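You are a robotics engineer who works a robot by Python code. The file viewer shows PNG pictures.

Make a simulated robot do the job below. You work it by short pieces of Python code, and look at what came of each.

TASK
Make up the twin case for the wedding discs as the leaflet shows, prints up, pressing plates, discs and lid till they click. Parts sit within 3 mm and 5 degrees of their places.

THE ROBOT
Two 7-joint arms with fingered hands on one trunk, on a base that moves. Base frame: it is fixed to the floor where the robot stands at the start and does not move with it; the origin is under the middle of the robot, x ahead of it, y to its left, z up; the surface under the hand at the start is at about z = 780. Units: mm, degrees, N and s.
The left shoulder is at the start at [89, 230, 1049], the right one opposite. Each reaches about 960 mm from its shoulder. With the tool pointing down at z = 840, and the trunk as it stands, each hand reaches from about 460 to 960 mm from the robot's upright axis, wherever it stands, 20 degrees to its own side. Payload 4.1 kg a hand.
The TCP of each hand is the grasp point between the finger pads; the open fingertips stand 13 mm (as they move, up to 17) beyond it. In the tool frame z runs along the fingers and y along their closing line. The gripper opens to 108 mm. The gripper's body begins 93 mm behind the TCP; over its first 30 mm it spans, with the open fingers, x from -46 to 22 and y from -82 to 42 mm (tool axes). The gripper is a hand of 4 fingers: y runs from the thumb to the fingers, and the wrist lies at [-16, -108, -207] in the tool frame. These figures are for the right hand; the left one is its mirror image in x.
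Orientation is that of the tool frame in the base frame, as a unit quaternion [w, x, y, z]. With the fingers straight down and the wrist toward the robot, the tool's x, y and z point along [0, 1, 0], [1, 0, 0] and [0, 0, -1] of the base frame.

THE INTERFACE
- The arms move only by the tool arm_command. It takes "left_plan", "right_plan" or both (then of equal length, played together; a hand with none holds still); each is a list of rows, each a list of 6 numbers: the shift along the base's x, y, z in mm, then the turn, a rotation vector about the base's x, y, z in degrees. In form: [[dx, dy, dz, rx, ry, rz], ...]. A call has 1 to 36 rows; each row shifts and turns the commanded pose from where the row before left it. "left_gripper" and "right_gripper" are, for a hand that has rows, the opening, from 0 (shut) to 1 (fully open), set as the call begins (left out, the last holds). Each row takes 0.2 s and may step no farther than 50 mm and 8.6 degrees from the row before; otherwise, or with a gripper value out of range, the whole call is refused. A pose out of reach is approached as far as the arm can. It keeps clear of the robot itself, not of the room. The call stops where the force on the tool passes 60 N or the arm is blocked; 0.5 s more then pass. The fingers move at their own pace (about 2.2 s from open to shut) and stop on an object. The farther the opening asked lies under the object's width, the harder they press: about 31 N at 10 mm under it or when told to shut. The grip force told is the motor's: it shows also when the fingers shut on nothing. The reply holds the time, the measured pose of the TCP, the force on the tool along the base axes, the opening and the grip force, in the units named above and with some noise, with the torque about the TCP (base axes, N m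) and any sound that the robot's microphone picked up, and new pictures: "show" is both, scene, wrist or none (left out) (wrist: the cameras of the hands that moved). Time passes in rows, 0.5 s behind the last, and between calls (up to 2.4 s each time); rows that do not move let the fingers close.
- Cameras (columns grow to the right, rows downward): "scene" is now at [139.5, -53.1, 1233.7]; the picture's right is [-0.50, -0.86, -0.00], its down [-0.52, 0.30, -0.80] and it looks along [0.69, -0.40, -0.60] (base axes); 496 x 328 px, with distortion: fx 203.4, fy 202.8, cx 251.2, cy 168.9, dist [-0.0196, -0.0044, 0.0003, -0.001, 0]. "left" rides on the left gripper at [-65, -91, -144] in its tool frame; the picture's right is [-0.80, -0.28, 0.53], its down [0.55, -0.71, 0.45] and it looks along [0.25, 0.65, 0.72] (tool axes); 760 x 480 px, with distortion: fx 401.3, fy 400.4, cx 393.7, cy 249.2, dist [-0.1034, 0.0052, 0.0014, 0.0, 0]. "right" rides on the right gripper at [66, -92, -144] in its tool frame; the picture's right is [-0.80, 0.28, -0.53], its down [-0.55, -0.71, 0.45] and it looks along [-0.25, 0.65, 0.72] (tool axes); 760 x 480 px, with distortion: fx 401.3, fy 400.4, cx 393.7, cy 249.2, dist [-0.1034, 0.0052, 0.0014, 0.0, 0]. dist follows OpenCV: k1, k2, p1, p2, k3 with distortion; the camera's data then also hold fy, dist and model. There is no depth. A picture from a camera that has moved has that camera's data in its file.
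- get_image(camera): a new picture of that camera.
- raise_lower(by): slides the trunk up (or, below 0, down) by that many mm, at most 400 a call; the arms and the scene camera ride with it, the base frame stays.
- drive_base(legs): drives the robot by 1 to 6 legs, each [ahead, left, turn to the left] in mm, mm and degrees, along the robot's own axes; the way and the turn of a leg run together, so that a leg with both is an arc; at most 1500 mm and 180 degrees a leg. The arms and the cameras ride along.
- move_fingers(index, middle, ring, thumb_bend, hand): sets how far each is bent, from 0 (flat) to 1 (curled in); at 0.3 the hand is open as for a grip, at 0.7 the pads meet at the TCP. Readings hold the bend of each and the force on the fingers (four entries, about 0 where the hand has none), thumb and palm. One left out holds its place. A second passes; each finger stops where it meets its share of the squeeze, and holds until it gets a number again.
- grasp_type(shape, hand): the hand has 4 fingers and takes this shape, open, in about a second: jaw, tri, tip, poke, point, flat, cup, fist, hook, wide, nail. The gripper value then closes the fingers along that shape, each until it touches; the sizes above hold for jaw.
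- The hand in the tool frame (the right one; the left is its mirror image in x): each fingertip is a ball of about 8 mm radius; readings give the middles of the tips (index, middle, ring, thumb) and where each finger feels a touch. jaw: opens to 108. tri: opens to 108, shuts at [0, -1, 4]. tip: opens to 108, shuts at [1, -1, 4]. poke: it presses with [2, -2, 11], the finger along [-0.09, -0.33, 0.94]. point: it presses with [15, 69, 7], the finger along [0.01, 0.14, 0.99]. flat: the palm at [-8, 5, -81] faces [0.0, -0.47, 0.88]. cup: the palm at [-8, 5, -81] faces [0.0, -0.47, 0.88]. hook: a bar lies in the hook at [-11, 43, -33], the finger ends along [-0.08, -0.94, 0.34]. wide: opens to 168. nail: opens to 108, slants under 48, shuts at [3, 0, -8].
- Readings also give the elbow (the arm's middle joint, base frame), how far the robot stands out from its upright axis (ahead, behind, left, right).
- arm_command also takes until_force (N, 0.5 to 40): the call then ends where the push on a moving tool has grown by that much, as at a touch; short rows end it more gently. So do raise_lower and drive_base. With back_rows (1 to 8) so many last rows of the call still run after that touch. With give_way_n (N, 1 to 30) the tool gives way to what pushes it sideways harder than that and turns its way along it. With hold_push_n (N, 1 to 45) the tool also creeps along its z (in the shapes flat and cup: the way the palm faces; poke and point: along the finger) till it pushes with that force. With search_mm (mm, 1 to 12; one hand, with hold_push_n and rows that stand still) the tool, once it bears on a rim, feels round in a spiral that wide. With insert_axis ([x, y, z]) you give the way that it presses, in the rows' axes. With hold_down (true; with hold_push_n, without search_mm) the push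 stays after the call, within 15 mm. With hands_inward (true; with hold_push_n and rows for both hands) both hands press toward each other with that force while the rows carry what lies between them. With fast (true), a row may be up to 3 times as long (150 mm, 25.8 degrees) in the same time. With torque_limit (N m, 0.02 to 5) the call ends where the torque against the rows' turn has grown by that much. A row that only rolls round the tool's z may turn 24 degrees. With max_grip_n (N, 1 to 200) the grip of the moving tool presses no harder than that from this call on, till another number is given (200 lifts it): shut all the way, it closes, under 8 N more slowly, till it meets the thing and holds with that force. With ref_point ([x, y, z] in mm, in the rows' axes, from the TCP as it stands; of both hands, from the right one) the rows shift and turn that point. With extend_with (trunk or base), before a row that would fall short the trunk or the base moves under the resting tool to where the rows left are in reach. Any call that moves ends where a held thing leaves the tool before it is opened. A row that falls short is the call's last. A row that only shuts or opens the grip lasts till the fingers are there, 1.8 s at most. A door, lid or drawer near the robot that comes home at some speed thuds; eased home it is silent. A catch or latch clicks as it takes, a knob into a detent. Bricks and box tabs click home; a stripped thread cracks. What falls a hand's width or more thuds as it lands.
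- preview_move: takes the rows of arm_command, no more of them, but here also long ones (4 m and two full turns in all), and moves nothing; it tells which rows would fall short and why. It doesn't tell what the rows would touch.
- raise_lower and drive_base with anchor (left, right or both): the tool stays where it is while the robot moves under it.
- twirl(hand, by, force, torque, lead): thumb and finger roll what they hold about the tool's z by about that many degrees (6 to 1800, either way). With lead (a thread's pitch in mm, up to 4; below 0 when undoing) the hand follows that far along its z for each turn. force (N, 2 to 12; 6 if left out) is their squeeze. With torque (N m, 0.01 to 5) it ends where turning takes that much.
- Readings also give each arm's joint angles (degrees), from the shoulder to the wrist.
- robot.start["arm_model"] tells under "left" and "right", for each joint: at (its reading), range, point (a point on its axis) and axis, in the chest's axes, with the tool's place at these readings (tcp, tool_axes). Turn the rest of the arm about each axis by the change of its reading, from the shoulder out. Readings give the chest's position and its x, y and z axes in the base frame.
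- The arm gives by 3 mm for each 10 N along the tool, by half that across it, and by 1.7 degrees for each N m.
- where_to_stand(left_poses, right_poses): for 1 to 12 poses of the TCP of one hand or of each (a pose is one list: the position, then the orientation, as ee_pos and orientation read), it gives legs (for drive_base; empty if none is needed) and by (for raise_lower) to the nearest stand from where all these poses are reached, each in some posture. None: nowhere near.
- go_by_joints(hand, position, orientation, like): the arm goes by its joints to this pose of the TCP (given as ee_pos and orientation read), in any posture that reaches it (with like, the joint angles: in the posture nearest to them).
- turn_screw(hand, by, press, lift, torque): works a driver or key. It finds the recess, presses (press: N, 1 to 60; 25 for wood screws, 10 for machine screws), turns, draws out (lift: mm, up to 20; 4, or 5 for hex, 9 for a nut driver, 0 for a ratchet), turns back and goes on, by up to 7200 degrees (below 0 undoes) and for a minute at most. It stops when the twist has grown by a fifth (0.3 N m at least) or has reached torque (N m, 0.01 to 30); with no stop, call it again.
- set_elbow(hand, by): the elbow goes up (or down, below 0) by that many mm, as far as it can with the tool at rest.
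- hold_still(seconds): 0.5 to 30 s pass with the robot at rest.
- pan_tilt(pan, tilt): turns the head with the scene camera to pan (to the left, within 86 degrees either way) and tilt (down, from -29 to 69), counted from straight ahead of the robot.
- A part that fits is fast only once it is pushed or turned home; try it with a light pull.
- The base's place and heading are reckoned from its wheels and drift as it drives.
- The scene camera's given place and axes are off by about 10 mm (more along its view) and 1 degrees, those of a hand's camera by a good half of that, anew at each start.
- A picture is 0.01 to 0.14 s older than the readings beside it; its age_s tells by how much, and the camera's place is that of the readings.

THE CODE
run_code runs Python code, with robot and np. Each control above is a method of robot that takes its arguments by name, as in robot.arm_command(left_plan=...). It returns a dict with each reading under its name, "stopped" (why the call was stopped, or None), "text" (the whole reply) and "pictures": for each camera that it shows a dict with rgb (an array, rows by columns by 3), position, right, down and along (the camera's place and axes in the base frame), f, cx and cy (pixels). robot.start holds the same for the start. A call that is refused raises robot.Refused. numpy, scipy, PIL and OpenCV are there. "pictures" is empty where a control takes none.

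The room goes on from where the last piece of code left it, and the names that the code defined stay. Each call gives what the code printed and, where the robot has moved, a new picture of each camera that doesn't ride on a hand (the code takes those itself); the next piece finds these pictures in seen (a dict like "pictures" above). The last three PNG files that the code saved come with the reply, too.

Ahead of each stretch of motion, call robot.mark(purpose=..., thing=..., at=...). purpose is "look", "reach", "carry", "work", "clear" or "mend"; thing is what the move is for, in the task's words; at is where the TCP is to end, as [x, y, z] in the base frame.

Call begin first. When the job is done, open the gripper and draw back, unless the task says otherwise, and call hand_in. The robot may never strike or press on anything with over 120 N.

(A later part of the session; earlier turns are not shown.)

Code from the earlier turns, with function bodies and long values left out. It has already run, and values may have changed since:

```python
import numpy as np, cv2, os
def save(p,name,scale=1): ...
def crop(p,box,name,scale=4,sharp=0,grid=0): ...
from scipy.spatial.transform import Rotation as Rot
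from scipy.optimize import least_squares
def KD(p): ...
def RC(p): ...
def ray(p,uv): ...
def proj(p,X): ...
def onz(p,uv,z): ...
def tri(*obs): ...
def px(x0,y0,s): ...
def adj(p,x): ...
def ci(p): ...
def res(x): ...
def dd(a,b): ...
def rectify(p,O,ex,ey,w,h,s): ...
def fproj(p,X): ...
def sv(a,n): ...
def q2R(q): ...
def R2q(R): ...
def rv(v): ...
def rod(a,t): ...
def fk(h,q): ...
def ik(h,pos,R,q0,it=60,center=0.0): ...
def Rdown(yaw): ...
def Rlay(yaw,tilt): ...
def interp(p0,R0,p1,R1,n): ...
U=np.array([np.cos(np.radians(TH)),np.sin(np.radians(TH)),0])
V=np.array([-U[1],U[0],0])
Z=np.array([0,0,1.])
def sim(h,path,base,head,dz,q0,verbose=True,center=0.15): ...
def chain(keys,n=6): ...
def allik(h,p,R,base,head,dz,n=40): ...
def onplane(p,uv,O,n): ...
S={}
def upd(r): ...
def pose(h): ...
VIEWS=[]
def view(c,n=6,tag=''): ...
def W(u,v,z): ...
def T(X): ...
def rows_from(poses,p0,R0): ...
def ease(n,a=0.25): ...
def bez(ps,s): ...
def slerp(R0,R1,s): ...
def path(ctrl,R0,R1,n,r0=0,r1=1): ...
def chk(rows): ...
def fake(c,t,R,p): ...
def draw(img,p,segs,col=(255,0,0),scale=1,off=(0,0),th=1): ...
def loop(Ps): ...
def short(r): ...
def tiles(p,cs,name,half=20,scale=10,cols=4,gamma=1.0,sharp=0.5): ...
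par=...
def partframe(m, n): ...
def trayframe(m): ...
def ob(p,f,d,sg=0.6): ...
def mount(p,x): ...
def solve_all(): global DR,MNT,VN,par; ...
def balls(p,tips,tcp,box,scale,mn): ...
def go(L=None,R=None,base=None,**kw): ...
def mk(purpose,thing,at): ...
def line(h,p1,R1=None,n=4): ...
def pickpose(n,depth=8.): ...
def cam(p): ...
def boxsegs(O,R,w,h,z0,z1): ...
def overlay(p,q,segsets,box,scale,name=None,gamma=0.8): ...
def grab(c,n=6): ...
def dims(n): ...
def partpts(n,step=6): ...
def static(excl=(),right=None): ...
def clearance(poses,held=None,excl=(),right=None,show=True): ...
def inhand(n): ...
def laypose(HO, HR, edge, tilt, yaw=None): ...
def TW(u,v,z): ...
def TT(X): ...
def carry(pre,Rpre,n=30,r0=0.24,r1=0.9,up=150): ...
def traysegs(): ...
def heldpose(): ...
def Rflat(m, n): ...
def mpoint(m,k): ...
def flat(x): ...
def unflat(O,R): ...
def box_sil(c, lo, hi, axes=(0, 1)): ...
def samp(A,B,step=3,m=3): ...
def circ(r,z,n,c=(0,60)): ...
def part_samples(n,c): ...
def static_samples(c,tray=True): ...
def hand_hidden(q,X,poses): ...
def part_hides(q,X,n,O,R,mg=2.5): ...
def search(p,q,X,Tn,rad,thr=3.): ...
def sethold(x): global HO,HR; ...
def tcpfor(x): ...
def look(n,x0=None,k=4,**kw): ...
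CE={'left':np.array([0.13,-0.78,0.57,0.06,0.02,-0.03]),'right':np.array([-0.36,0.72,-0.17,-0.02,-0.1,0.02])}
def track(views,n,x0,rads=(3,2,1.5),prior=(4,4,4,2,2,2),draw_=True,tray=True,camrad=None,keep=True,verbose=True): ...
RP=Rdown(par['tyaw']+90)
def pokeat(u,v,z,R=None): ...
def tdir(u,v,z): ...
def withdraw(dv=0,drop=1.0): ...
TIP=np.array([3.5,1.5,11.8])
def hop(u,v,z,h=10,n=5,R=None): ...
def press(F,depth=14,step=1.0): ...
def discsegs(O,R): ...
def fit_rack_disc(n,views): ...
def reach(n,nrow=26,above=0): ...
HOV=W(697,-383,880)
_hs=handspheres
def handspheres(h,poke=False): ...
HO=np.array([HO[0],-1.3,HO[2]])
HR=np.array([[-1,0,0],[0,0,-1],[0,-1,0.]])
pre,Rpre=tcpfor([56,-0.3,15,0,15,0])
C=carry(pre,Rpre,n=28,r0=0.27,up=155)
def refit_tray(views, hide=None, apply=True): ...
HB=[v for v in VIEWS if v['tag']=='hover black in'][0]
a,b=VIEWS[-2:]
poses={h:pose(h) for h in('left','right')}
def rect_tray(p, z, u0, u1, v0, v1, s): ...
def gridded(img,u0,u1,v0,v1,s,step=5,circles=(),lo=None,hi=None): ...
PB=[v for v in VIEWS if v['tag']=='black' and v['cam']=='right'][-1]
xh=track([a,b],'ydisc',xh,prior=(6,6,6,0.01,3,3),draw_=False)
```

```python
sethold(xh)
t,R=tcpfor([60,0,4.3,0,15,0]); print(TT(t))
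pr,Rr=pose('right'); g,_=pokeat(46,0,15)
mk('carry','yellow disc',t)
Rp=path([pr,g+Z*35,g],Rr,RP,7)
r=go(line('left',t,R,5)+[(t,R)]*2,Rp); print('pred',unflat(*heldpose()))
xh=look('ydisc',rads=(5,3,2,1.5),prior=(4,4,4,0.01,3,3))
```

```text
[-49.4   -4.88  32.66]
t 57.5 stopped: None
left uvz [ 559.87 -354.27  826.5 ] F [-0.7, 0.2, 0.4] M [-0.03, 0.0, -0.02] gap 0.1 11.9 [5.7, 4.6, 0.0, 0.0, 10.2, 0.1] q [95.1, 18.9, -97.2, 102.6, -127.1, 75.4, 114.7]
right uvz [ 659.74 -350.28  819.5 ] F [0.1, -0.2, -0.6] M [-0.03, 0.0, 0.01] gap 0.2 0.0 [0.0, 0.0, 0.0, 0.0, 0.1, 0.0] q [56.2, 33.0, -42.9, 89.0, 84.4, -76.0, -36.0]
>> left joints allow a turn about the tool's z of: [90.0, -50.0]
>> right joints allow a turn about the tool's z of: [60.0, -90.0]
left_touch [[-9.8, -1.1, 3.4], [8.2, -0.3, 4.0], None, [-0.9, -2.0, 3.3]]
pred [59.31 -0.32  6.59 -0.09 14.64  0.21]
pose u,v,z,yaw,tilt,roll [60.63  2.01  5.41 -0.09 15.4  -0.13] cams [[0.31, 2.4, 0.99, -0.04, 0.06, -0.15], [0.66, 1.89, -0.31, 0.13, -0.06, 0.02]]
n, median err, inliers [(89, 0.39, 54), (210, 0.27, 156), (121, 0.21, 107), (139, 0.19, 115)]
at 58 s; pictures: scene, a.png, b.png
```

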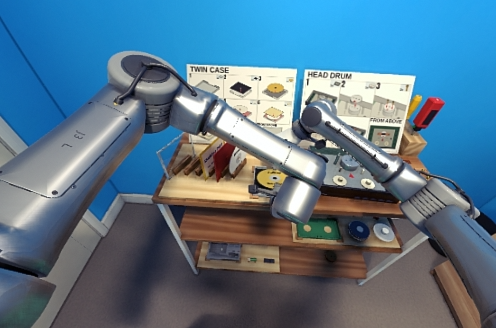

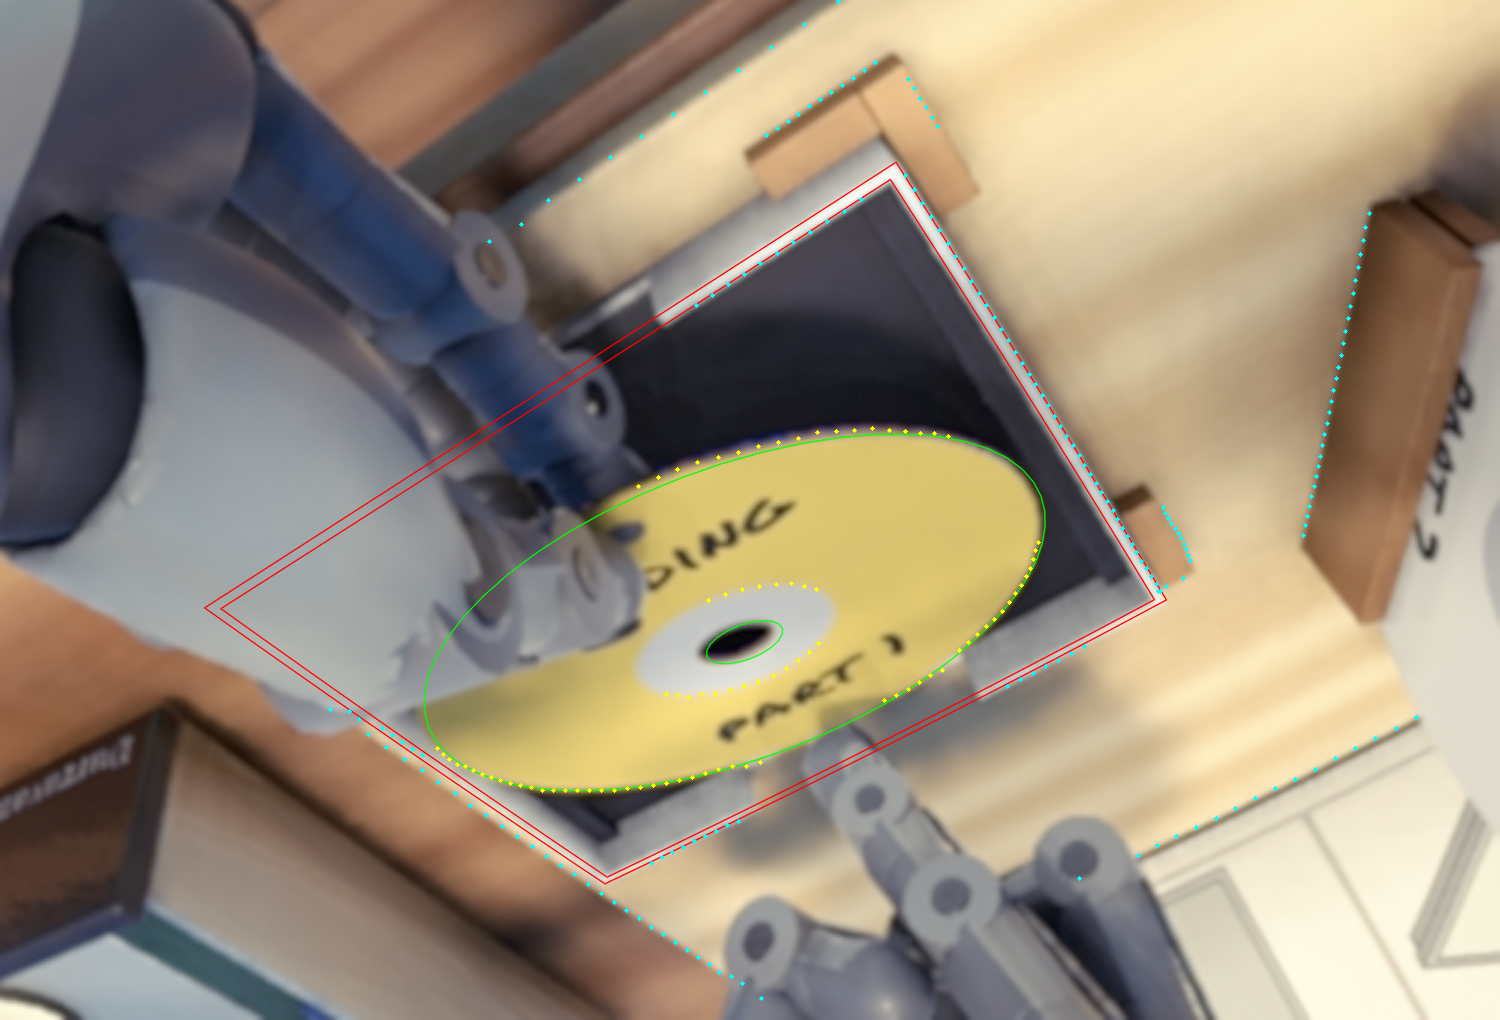

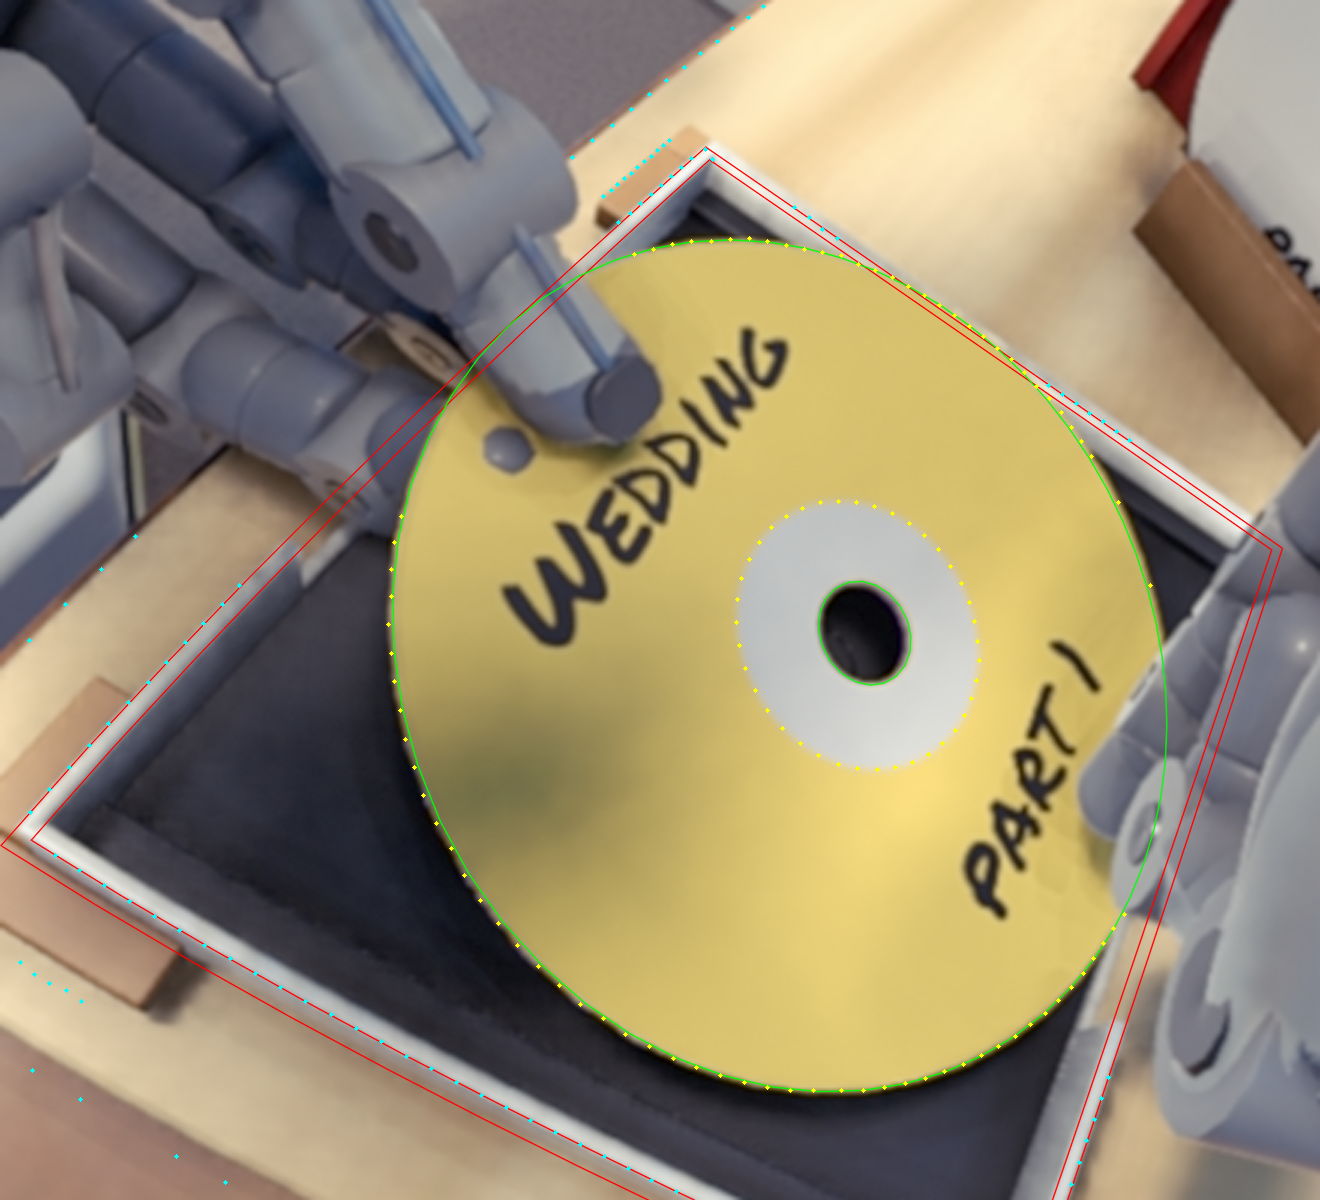

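```python
def localize(p,n,xp):
    poses={h:pose(h) for h in('left','right')}; base=cam(p); best=None; O,R=flat(xp); Rt=trayframe(par)[1]
    st=static_samples(base['position'],True); Xs=np.array([s[0] for s in st]); Tn=np.array([s[1] for s in st])
    vis=~hand_hidden(base,Xs,poses)
    if n: vis&=~part_hides(base,Xs,n,O,R,4)
    Xs,Tn=Xs[vis],Tn[vis]; out=[]
    for du in (-1.6,0,1.6):
        for dv in (-1.6,0,1.6):
            e=np.r_[Rt@[du,dv,0],0,0,0]; e[:3]+=[0,0.8,0.5]
            for rad in (2.5,1.5):
                m,nn,ok=search(p,adj(base,e),Xs,Tn,rad)
                def res(e):
                    r=((fproj(adj(base,e),Xs[ok])-m[ok])*nn[ok]).sum(1)/0.5; return np.r_[np.sign(r)*np.sqrt(np.log1p(r**2))*0.5,e/[1.5,1.5,1.2,.15,.15,.15]]
                e=least_squares(res,e,max_nfev=12).x
            m,nn,ok=search(p,adj(base,e),Xs,Tn,1.5); r=((fproj(adj(base,e),Xs)-m)*nn).sum(1)
            out.append((np.sum(np.exp(-0.5*(r[ok]/0.4)**2)),e))
    out.sort(key=lambda o:-o[0]); CE[p['cam']]=out[0][1]; print(p['cam'],'loc scores',[round(o[0]) for o in out],out[0][1])
def look(n,x0=None,k=4,new=True,**kw):
    if new: view('left',k,n); view('right',k,n)
    a,b=VIEWS[-2:]; x0=unflat(*heldpose()) if x0 is None else np.array(x0,float)
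    for p in (a,b): localize(p,n,x0)
    return track([a,b],n,x0,**kw)
xh=look('ydisc',new=False,rads=(5,3,2,1.5),camrad=(1.5,)*4,prior=(4,4,4,0.01,3,3))
```

```text
left loc scores [148, 148, 148, 141, 138, 129, 109, 108, 104] [ 0.27  2.26  0.55  0.01 -0.   -0.16]
right loc scores [136, 134, 106, 106, 106, 105, 87, 73, 69] [ 0.3   0.48 -0.12 -0.07 -0.03  0.1 ]
pose u,v,z,yaw,tilt,roll [60.81  0.41  5.3  -0.09 14.75  0.36] cams [[0.27, 2.33, 0.77, -0.01, 0.02, -0.18], [0.24, 0.53, -0.24, -0.08, -0.07, 0.13]]
n, median err, inliers [(117, 0.37, 83), (212, 0.23, 158), (124, 0.32, 99), (199, 0.18, 149)]
at 58 s; pictures: a.png, b.png
```

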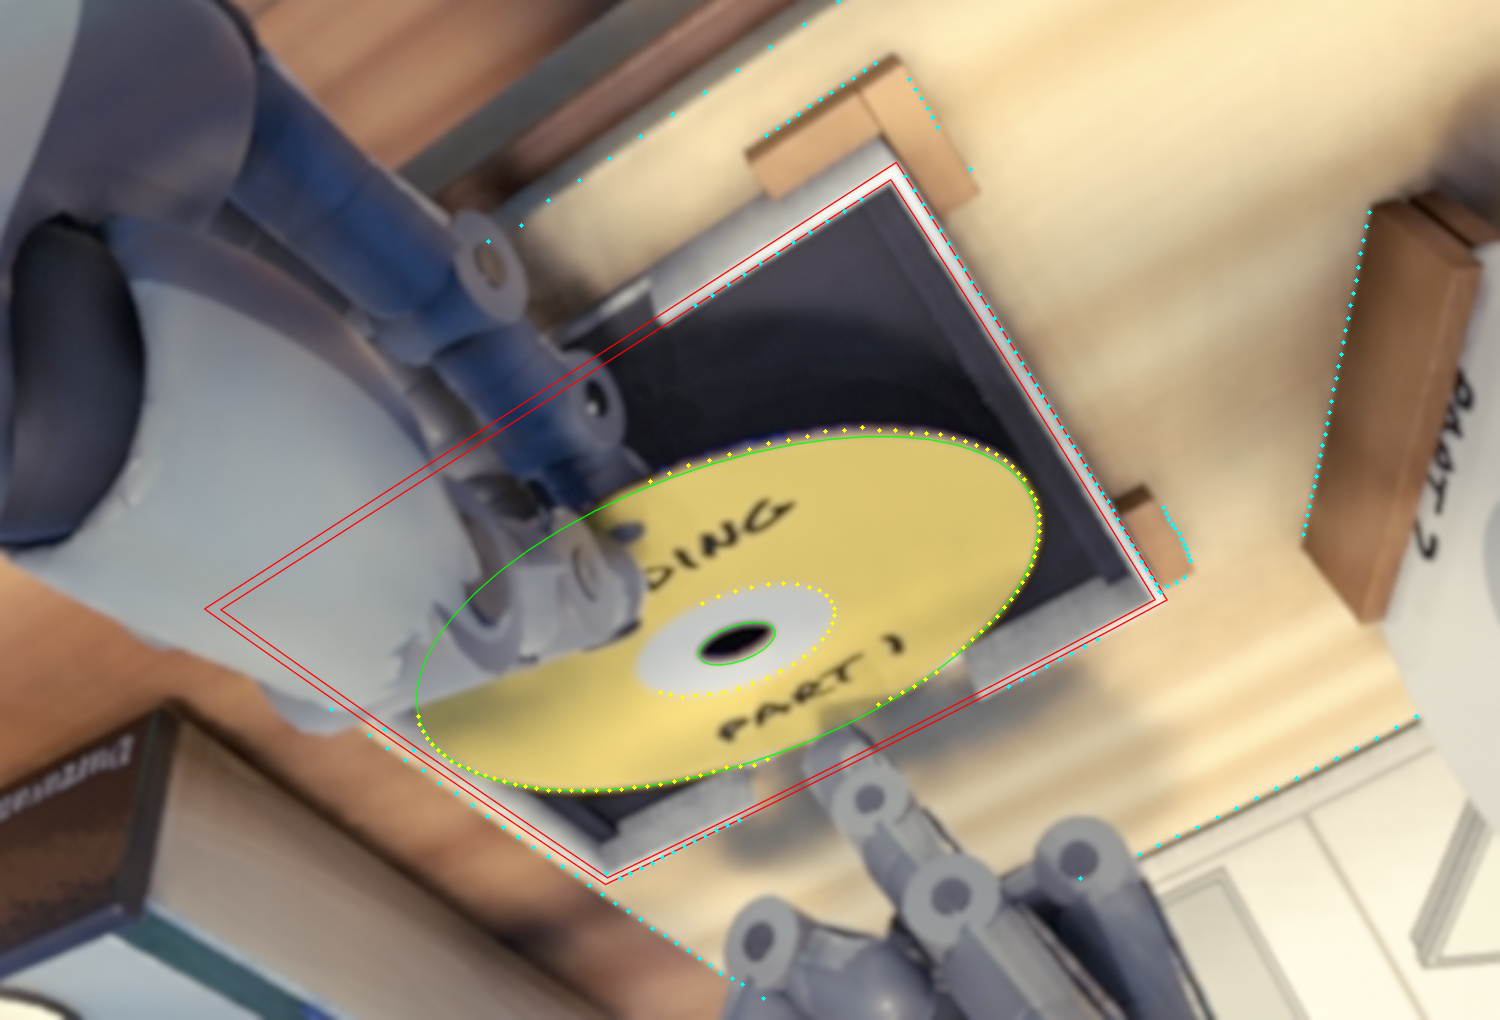

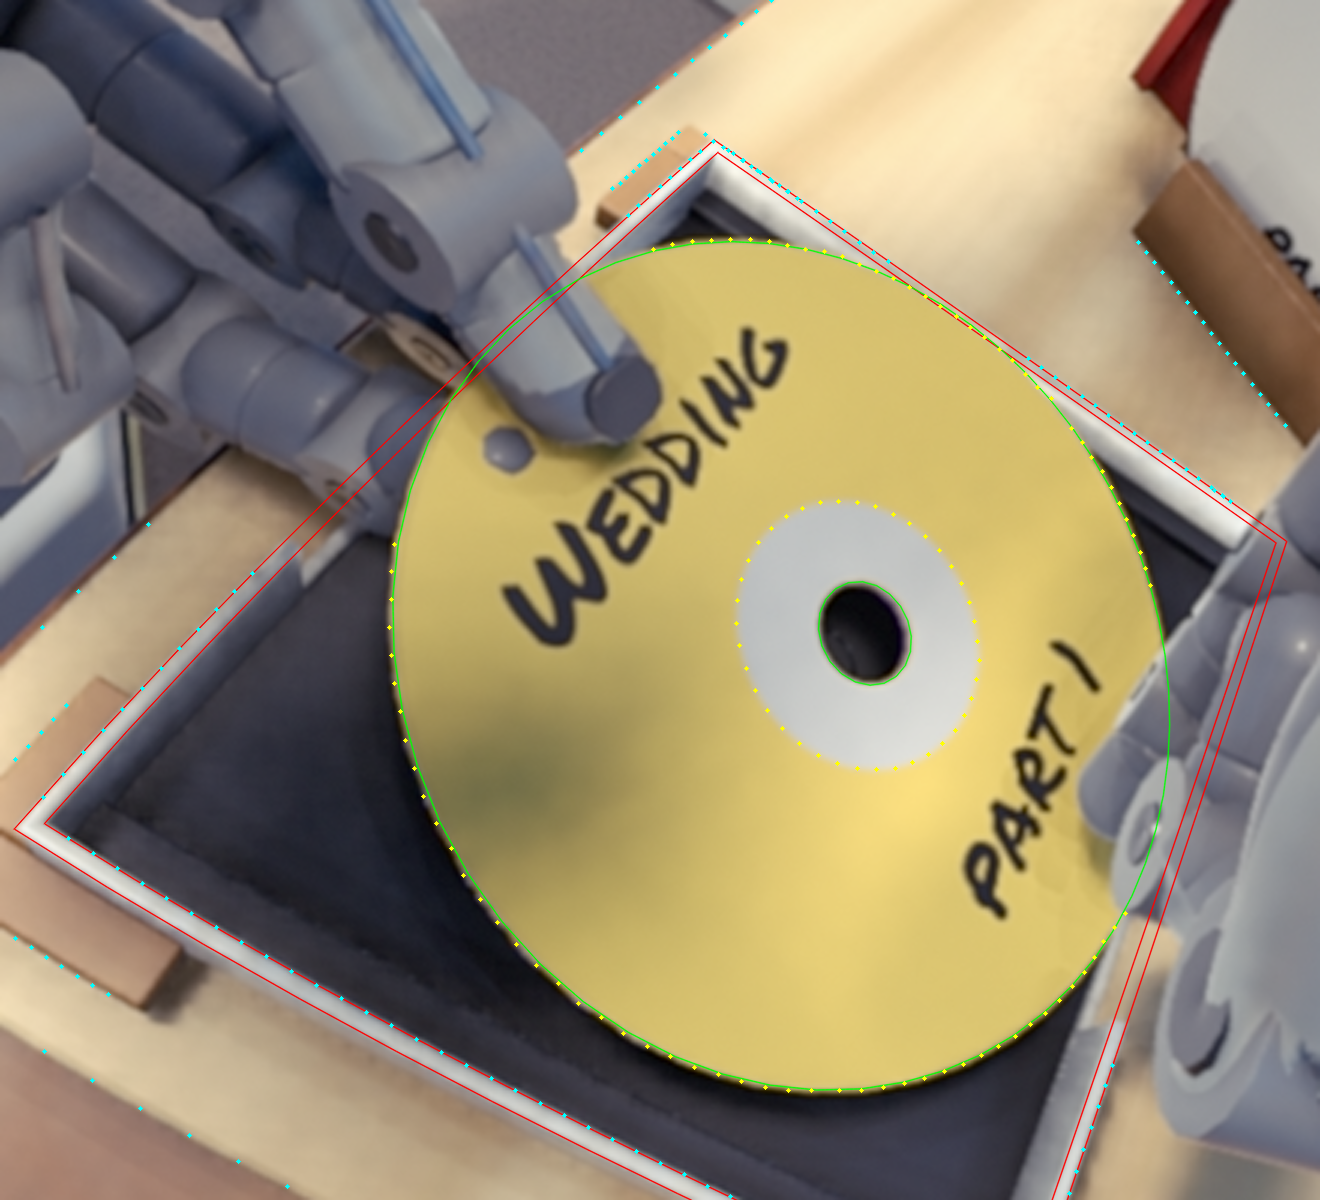

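```python
def pin(thing,dz,F=3):
    t,R=pose('right'); mk('work',thing,t-Z*(dz+1.5))
    r=upd(robot.arm_command(right_plan=[[0,0,-dz*0.6,0,0,0],[0,0,-dz*0.4,0,0,0]]+[[0]*6]*3,hold_push_n=F,hold_down=True)); short(r)
    print('tip',TT(pose('right')[0]+pose('right')[1]@TIP)); return r
def thumb(thing):
    mk('clear',thing,pose('left')[0]); r=upd(robot.move_fingers(thumb_bend=0.63,hand='left')); short(r); return r
r=pin('yellow disc',4.5)
r=thumb('yellow disc')
xh=look('ydisc',x0=xh+[-0.4,0,-1.6,0,1.5,0],rads=(5,3,2,1.5),camrad=(1.5,)*4,prior=(4,4,4,0.01,3,3),draw_=False)
```

```text
t 59.0 stopped: None
left uvz [ 559.84 -354.17  826.4 ] F [-0.1, -0.9, -1.6] M [-0.03, 0.04, 0.0] gap 0.1 12.1 [5.8, 4.6, 0.0, 0.1, 9.6, 0.0] q [95.1, 18.9, -97.2, 102.5, -127.2, 75.3, 114.6]
right uvz [ 660.35 -352.19  812.9 ] F [0.6, 1.2, 4.8] M [0.01, 0.04, 0.0] gap 0.2 0.0 [5.2, 0.0, 0.1, 0.1, 0.0, 0.0] q [55.6, 32.9, -43.0, 88.4, 84.2, -75.5, -36.9]
>> right joints allow a turn about the tool's z of: [60.0, -80.0]
left_touch [[-10.2, -1.2, 4.3], [7.9, 0.3, 3.9], None, [-1.2, -2.3, 2.8]]
right_touch [[6.1, 3.1, 12.5], None, None, None]
tip [46.69 -1.89  8.85]
t 60.3 stopped: None
left uvz [ 559.5  -354.05  826.6 ] F [-0.4, 0.9, 0.1] M [0.01, 0.01, -0.03] gap 9.2 0.3 [0.3, 0.0, 0.0, 0.0, 0.0, 0.1] q [95.1, 18.9, -97.2, 102.6, -127.2, 75.4, 114.7]
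right uvz [ 660.77 -352.18  813.5 ] F [1.1, -0.7, 3.1] M [0.0, 0.0, -0.01] gap 0.2 0.1 [3.5, 0.0, 0.1, 0.1, 0.1, 0.0] q [55.7, 32.9, -43.0, 88.3, 84.2, -75.6, -36.9]
left_touch [[-10.6, -2.0, 3.3], None, None, None]
right_touch [[5.7, 5.0, 11.8], None, None, None]
left loc scores [144, 144, 142, 142, 122, 122, 104, 102, 101] [ 0.29  2.05  0.58  0.03 -0.03 -0.15]
right loc scores [138, 138, 127, 126, 104, 94, 93, 70, 40] [ 0.3   1.17  0.7   0.08 -0.01  0.02]
pose u,v,z,yaw,tilt,roll [60.27  0.6   3.42 -0.09 16.53  0.09] cams [[0.26, 2.11, 0.77, 0.02, -0.01, -0.17], [0.28, 1.17, 0.59, 0.1, -0.02, 0.03]]
n, median err, inliers [(110, 0.28, 88), (208, 0.21, 155), (124, 0.29, 94), (179, 0.15, 147)]
at 60 s; pictures: scene
```

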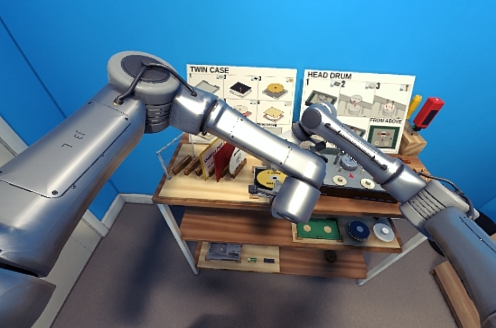

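```python
L=withdraw(0,0.85); mk('clear','yellow disc',L[-1][0])
r=go(L)
xh=look('ydisc',x0=[60,0.3,4,0,1,0],rads=(5,3,2,1.5),camrad=(1.5,)*4,prior=(4,4,4,0.01,3,3))
```

```text
t 63.0 stopped: None
left uvz [ 514.82 -353.81  823.8 ] F [0.1, -0.5, 0.2] M [0.01, 0.0, 0.01] gap 9.6 0.0 [0.0, 0.0, 0.0, 0.0, 0.0, 0.1] q [95.6, 16.6, -97.4, 108.8, -128.0, 80.2, 121.8]
right uvz [ 662.05 -353.49  807.9 ] F [-0.4, 0.6, 2.5] M [0.02, 0.03, -0.04] gap 0.2 0.1 [2.5, 0.0, 0.1, 0.0, 0.1, 0.1] q [55.5, 32.9, -43.3, 88.1, 84.2, -75.3, -37.3]
>> left joints allow a turn about the tool's z of: [90.0, -50.0]
>> heard: snap
right_touch [[5.4, 3.2, 10.8], None, None, None]
left loc scores [151, 150, 148, 140, 108, 94, 92, 92, 92] [ 1.58  1.43  0.08  0.02 -0.23 -0.07]
right loc scores [153, 152, 120, 118, 117, 117, 116, 111, 93] [ 0.2   0.64  0.87 -0.06 -0.01  0.11]
pose u,v,z,yaw,tilt,roll [59.95  0.17  3.42  0.    0.14  0.56] cams [[1.37, 1.56, 0.13, 0.02, -0.26, -0.12], [0.21, 0.67, 0.79, -0.05, -0.03, 0.12]]
n, median err, inliers [(123, 0.22, 100), (226, 0.28, 169), (141, 0.19, 110), (201, 0.2, 164)]
at 63 s; pictures: scene, a.png, b.png
```

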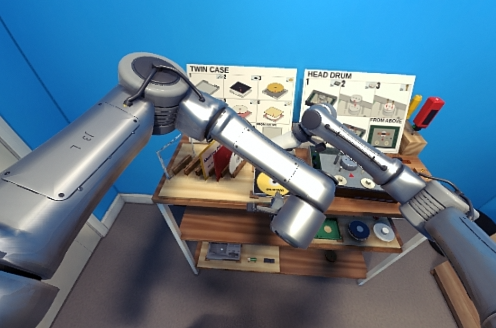

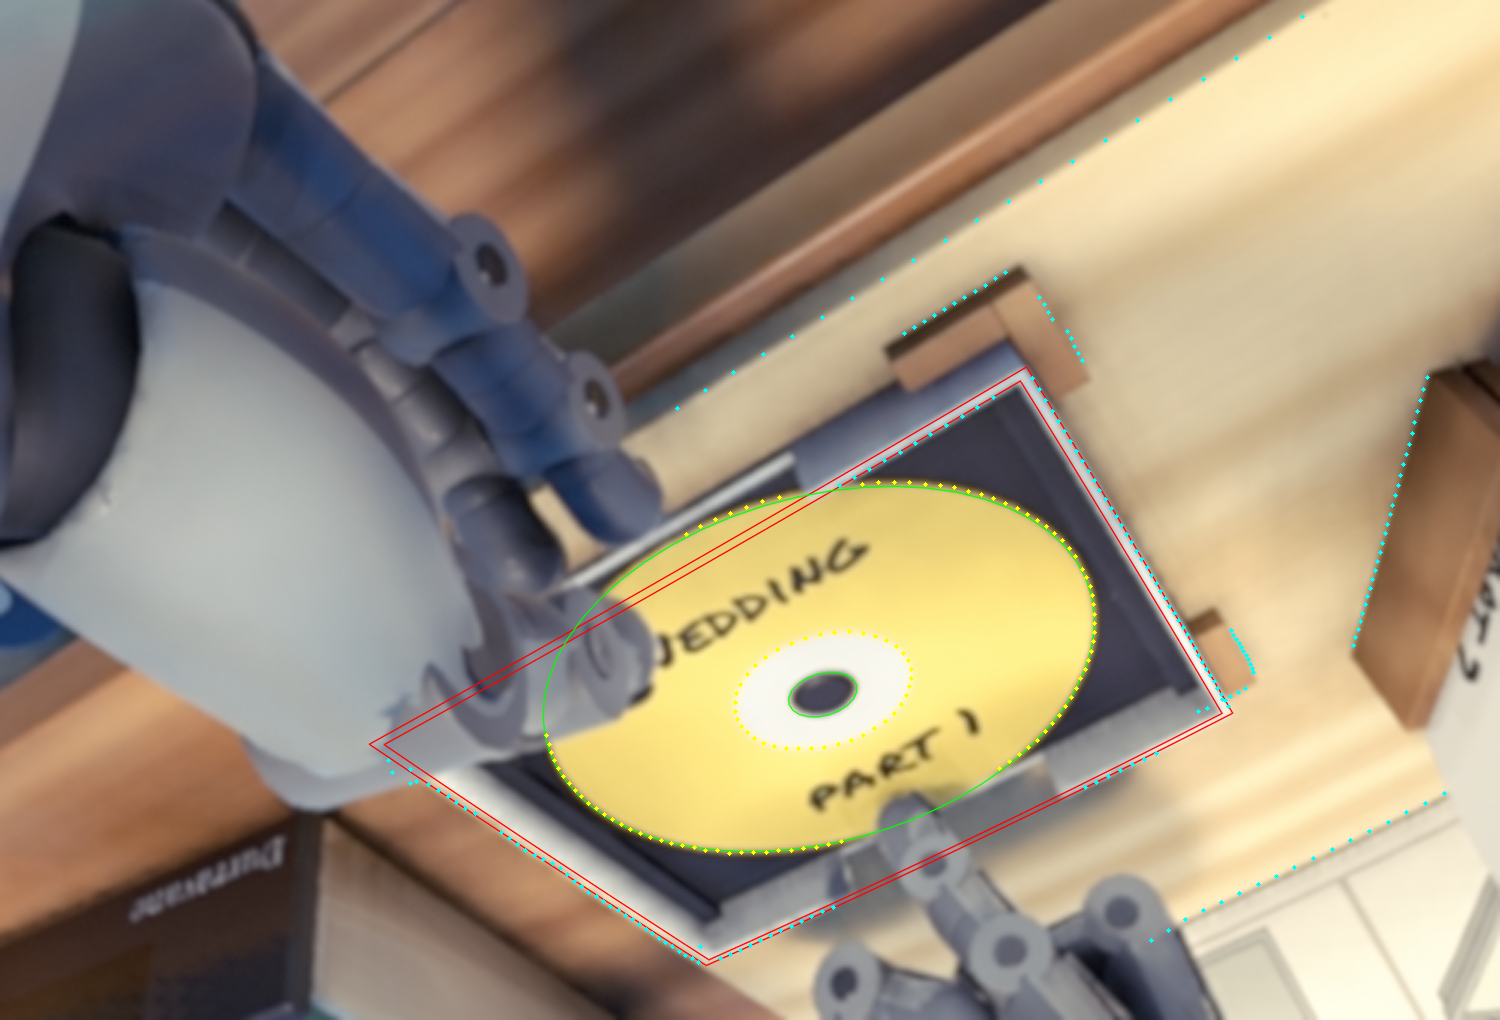

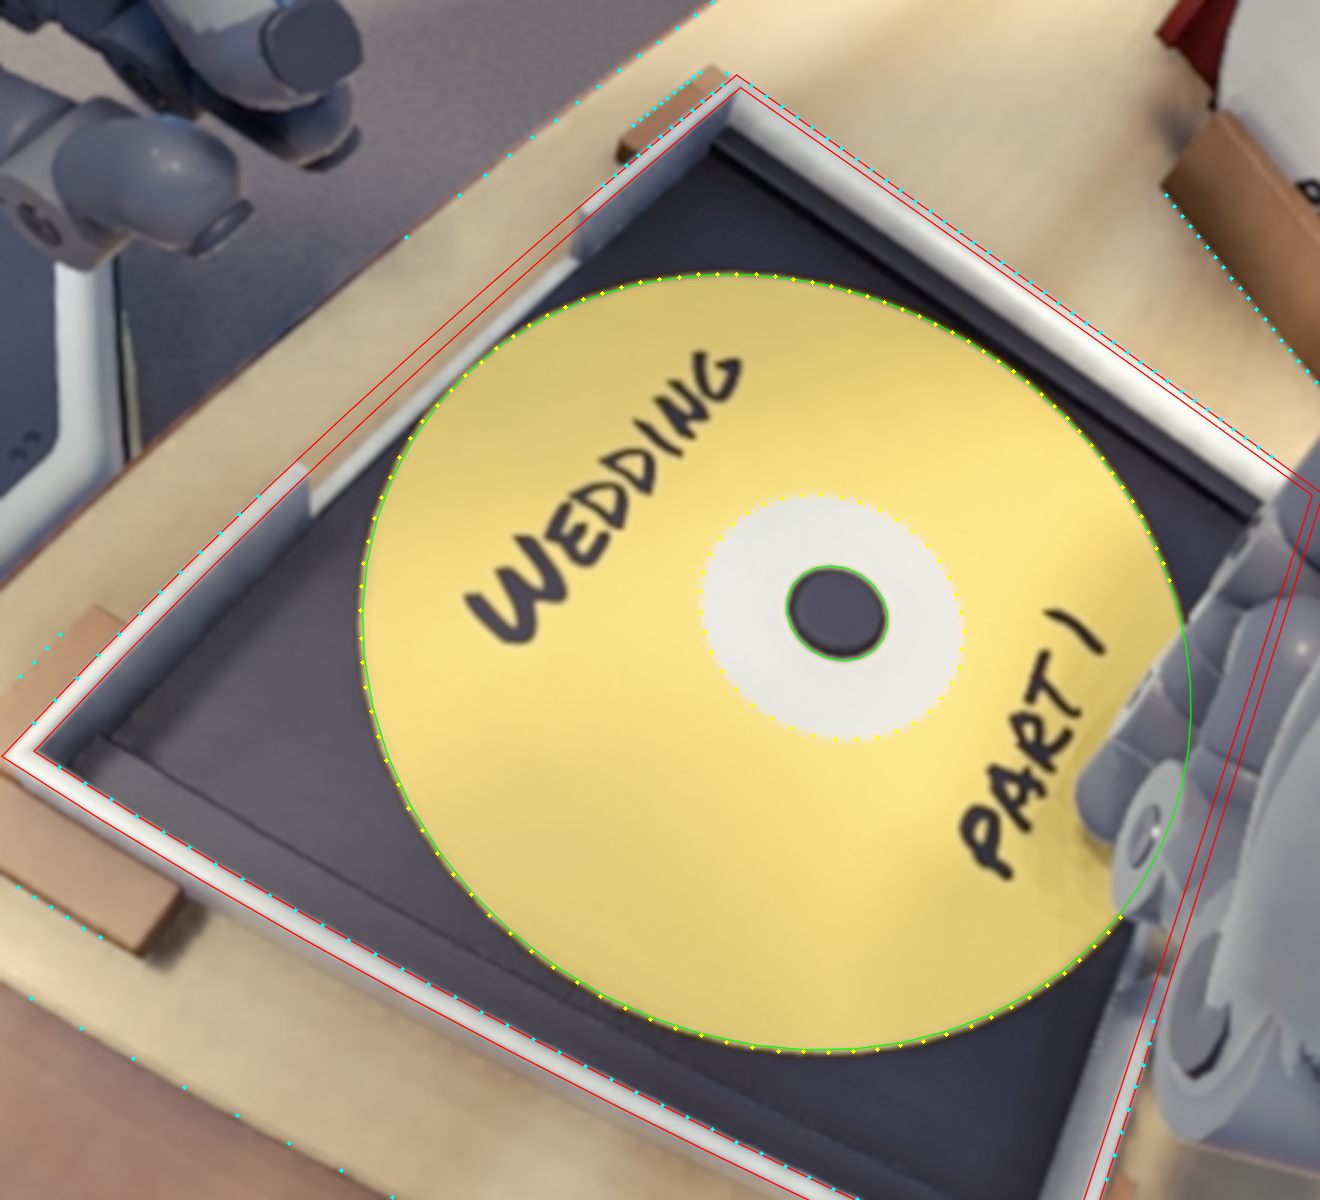

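```python
mk('work','yellow disc',pokeat(16,0,5)[0])
r=go(R=hop(16,0,10.5,h=8,n=4))
r=press(14,14)
```

```text
t 64.2 stopped: None
left uvz [ 514.62 -353.45  823.4 ] F [-0.2, -0.5, 0.7] M [-0.01, -0.03, -0.02] gap 9.6 0.0 [0.0, 0.0, 0.1, 0.0, 0.1, 0.0] q [95.5, 16.6, -97.4, 108.9, -128.0, 80.3, 121.9]
right uvz [ 630.   -350.18  814.1 ] F [-0.8, 0.1, -0.2] M [0.0, -0.03, 0.01] gap 0.2 0.0 [0.1, 0.0, 0.1, 0.1, 0.0, 0.1] q [53.2, 35.0, -43.2, 96.4, 82.8, -75.3, -32.2]
>> right joints allow a turn about the tool's z of: [90.0, -150.0]
t 67.5 stopped: stopped in row 14 (right hand): the force on the tool changed by as much as was asked; the commanded pose now lies on the row's line, as far along as the tool got
left uvz [ 514.25 -353.65  823.6 ] F [0.5, -1.4, -0.4] M [-0.03, 0.0, -0.04] gap 9.6 0.1 [0.1, 0.1, 0.0, 0.0, 0.1, 0.0] q [95.5, 16.6, -97.4, 108.8, -128.0, 80.2, 121.8]
right uvz [ 628.29 -350.74  808.8 ] F [-1.4, -1.3, 4.2] M [0.02, 0.02, 0.03] gap 0.2 0.0 [4.8, 0.1, 0.0, 0.0, 0.1, 0.0] q [52.8, 34.8, -43.4, 95.9, 82.6, -75.0, -32.8]
>> right joints allow a turn about the tool's z of: [90.0, -150.0]
>> stopped in row 14 (right hand): the force on the tool changed by as much as was asked; the commanded pose now lies on the row's line, as far along as the tool got
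right_touch [[5.0, 5.7, 12.0], None, None, None]
tip [14.67 -0.33  4.74] [2.5, 1.3, 3.9]
at 67 s; pictures: scene
```

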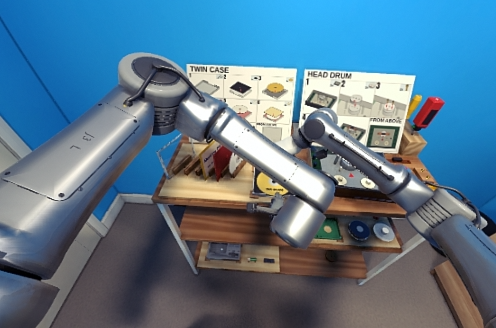

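```python
INRACK=['lid','card','red','wdisc']
def reach(n,nrow=22,above=0,depth=8,dy=0):
    g,Rg=pickpose(n,depth); g=g+Z*above+Rg[:,1]*dy; p0,R0=pose('left')
    ctrl=[p0,p0-U*25+Z*90,p0*0.5+g*0.5-U*70+Z*170,g+Z*(110-above)-U*15-V*15,g+Z*(60-above*0.7),g]
    s=np.linspace(0,1,400); Pp=np.array([bez(ctrl,x) for x in s]); f=np.clip((s-0.04)/(0.84-0.04),0,1); f=f*f*(3-2*f)*0.6+0.4*f
    ang=np.degrees(np.linalg.norm(Rot.from_matrix(Rg@R0.T).as_rotvec()))
    cost=np.r_[0,np.cumsum(np.hypot(np.linalg.norm(np.diff(Pp,axis=0),axis=1)/32,np.diff(f)*ang/8))]
    ss=np.interp(ease(nrow,0.15)*cost[-1],cost,s)
    return [(bez(ctrl,x),slerp(R0,Rg,np.interp(x,s,f))) for x in ss]
def back(n=7,dv=0):
    pr,Rr=pose('right'); return path([pr,pr+Z*50,HOV+V*dv],Rr,RP,n)
L=reach('red',22,above=16,depth=7,dy=-1); Rp=back(); print(chk(rows_from(L,*pose('left'))))
clearance(L[1::3],excl=('red',),right=(Rp+[Rp[-1]]*20)[1::3])
mk('reach','red plate',L[-1][0])
r=go(L+[L[-1]],Rp,left_gripper=0.10); print(S['left_fingertips'],T(L[-1][0]))
a=view('left',4,'overred'); b=view('right',4,'hover ydisc in')
overlay(a,cam(a),[(boxsegs(*partframe(par,'red'),par['PW'],par['PH'],0,par['PR']),(0,255,0)),(boxsegs(*partframe(par,'card'),par['CW'],par['CH'],0,1.5),(255,0,0))],(260,140,760,480),3,'a.png');
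```

```text
(22, np.float64(24.5), np.float64(7.8))
0 [509.0, -351.0, 852.0] hand 43 board right 91
1 [513.0, -326.0, 918.0] hand 105 board right 117
2 [533.0, -295.0, 961.0] hand 122 wdisc right 131
3 [561.0, -264.0, 987.0] hand 101 wdisc right 121
4 [593.0, -235.0, 997.0] hand 84 wdisc right 118
5 [626.0, -208.0, 991.0] hand 66 wdisc right 121
6 [657.0, -185.0, 956.0] hand 32 wdisc right 96
t 72.6 stopped: None
left uvz [ 660.34 -178.27  924.7 ] F [-0.2, 0.3, 0.1] M [0.0, 0.01, -0.02] gap 12.3 0.0 [0.1, 0.0, 0.0, 0.0, 0.0, 0.0] q [105.8, 35.2, -103.8, 77.3, -95.0, 91.0, -54.6]
right uvz [ 696.67 -381.49  880.2 ] F [0.2, 0.2, -0.4] M [-0.02, -0.01, 0.01] gap 0.2 0.1 [0.0, 0.0, 0.0, 0.0, 0.1, 0.1] q [62.4, 34.8, -39.6, 82.1, 89.6, -81.6, -39.9]
>> left joints allow a turn about the tool's z of: [100.0, -260.0]
>> right joints allow a turn about the tool's z of: [110.0, -60.0]
[[-9.3, 13.5, 3.7], [9.0, 12.4, 4.5], [27.2, -7.1, -60.4], [0.0, -13.7, 3.3]] [ 661.36 -181.67  925.39]
at 73 s; pictures: scene, a.png
```

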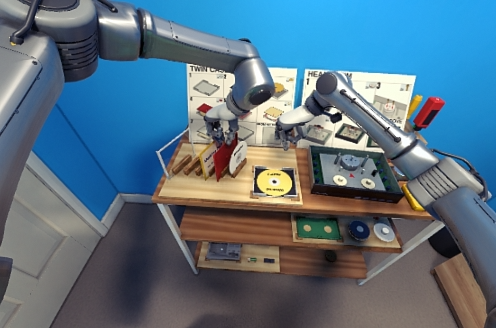

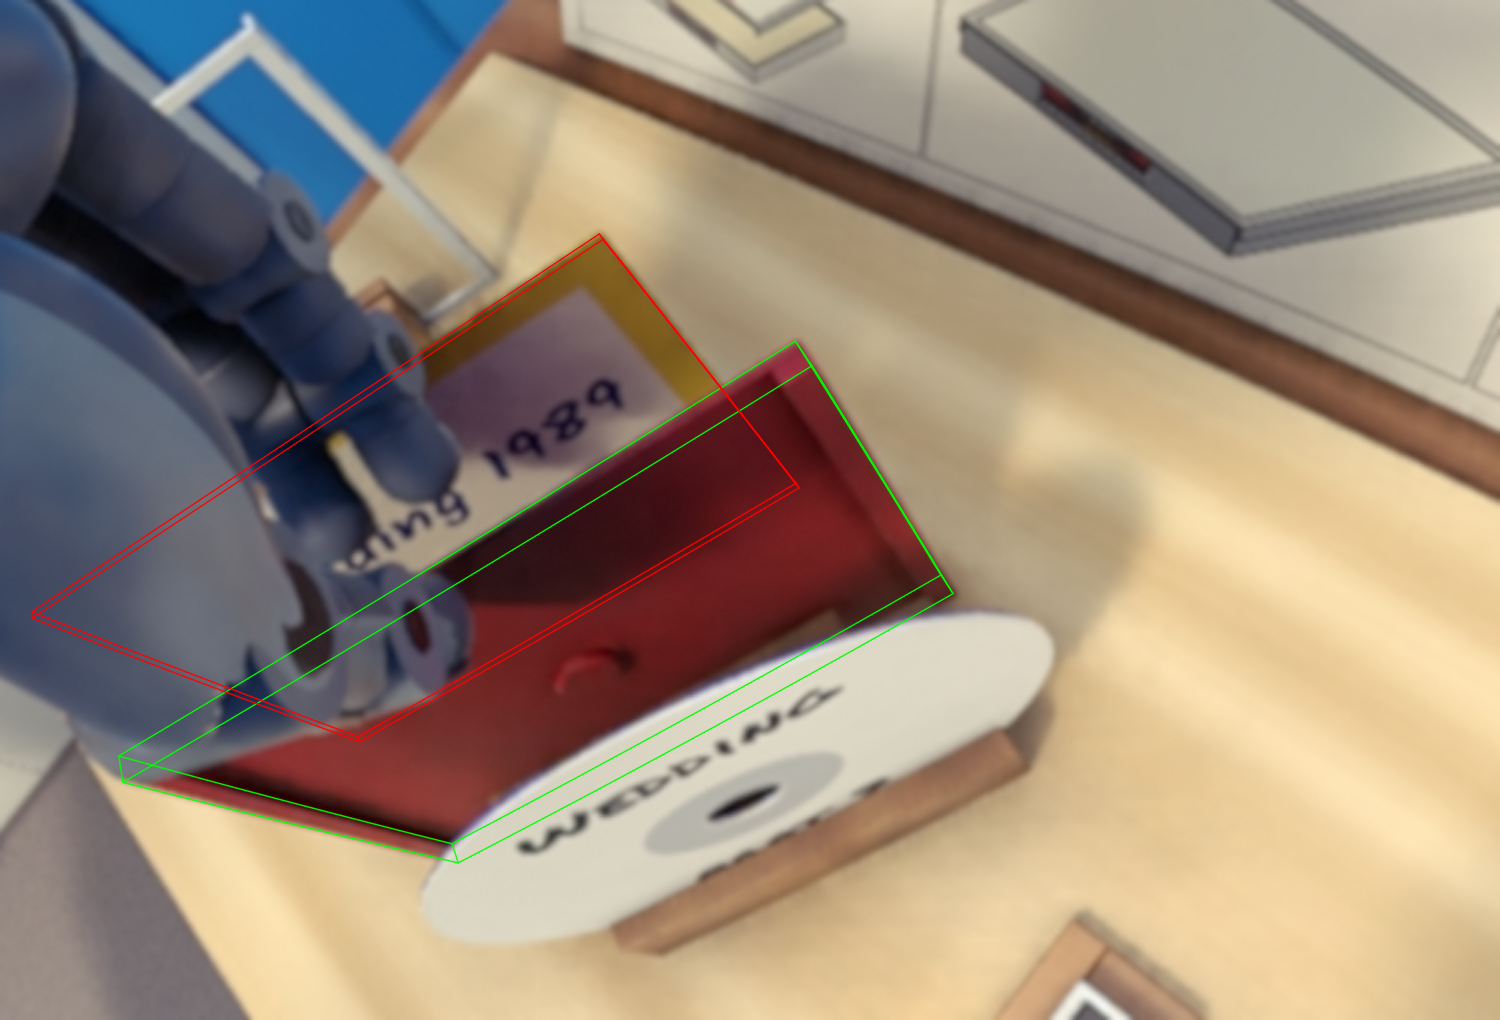

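```python
def descend(n,depth=7,dy=-0.5,F=15,thing=''):
    g,Rg=pickpose(n,depth); g=g+Rg[:,1]*dy; p0,R0=pose('left'); h=p0[2]-g[2]
    mk('reach',thing,g)
    r=go([(g+Z*h*0.85,Rg),(g+Z*h*0.5,Rg),(g+Z*h*0.15,Rg),(g,Rg)]); print('want',T(g))
    if np.linalg.norm(r['left_ft_force'])>3: print('contact!'); return r
    p0,R0=pose('left'); d=(g-p0); d=d if np.linalg.norm(d)>1.5 else d*0
    r=upd(robot.arm_command(left_plan=[[float(x) for x in d*0.7]+[0,0,0]]+[[0]*6]*2,left_gripper=0.0,max_grip_n=F)); short(r); print(S['left_fingertips']); return r
r=descend('red',thing='red plate')
HO,HR=inhand('red'); print(HO,HR)
a=view('left',2,'red gripped')
overlay(a,cam(a),[(boxsegs(*partframe(par,'red'),par['PW'],par['PH'],0,par['PR']),(0,255,0))],(260,140,760,480),2,'a.png');
```

```text
t 73.7 stopped: None
left uvz [ 663.69 -183.06  908.4 ] F [0.7, 0.4, -0.7] M [0.01, 0.01, -0.03] gap 12.3 0.0 [0.0, 0.1, 0.1, 0.0, 0.0, 0.0] q [104.6, 33.9, -104.1, 76.3, -95.6, 90.2, -53.9]
right uvz [ 696.75 -381.36  880.2 ] F [0.1, 0.4, 1.3] M [0.01, 0.01, -0.01] gap 0.2 0.1 [0.1, 0.1, 0.0, 0.0, 0.0, 0.0] q [62.5, 34.8, -39.6, 82.1, 89.6, -81.6, -39.9]
>> left joints allow a turn about the tool's z of: [100.0, -260.0]
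want [ 661.56 -181.21  909.39]
t 74.8 stopped: None
left uvz [ 661.42 -181.91  910.2 ] F [0.5, -0.3, -0.4] M [0.03, -0.02, -0.04] gap 0.9 14.9 [2.0, 4.2, 0.0, 0.0, 5.9, 0.1] q [104.7, 34.3, -104.1, 77.0, -95.6, 90.3, -53.7]
right uvz [ 696.77 -381.46  880.1 ] F [0.0, -0.4, 0.7] M [0.0, -0.04, -0.02] gap 0.2 0.0 [0.0, 0.1, 0.0, 0.0, 0.0, 0.0] q [62.5, 34.8, -39.6, 82.1, 89.6, -81.6, -39.9]
>> left joints allow a turn about the tool's z of: [100.0, -260.0]
left_touch [[-8.9, 0.3, 4.5], [8.7, -0.5, 3.8], None, [-0.7, -2.0, 2.2]]
[[-8.9, 5.8, 3.4], [9.8, 5.3, 4.4], [27.8, -6.5, -61.3], [-1.4, -9.3, 3.5]]
[  0.31   2.84 117.93] [[-1.   -0.   -0.  ]
 [ 0.   -0.01 -1.  ]
 [ 0.   -1.    0.01]]
at 75 s; pictures: scene, a.png
```

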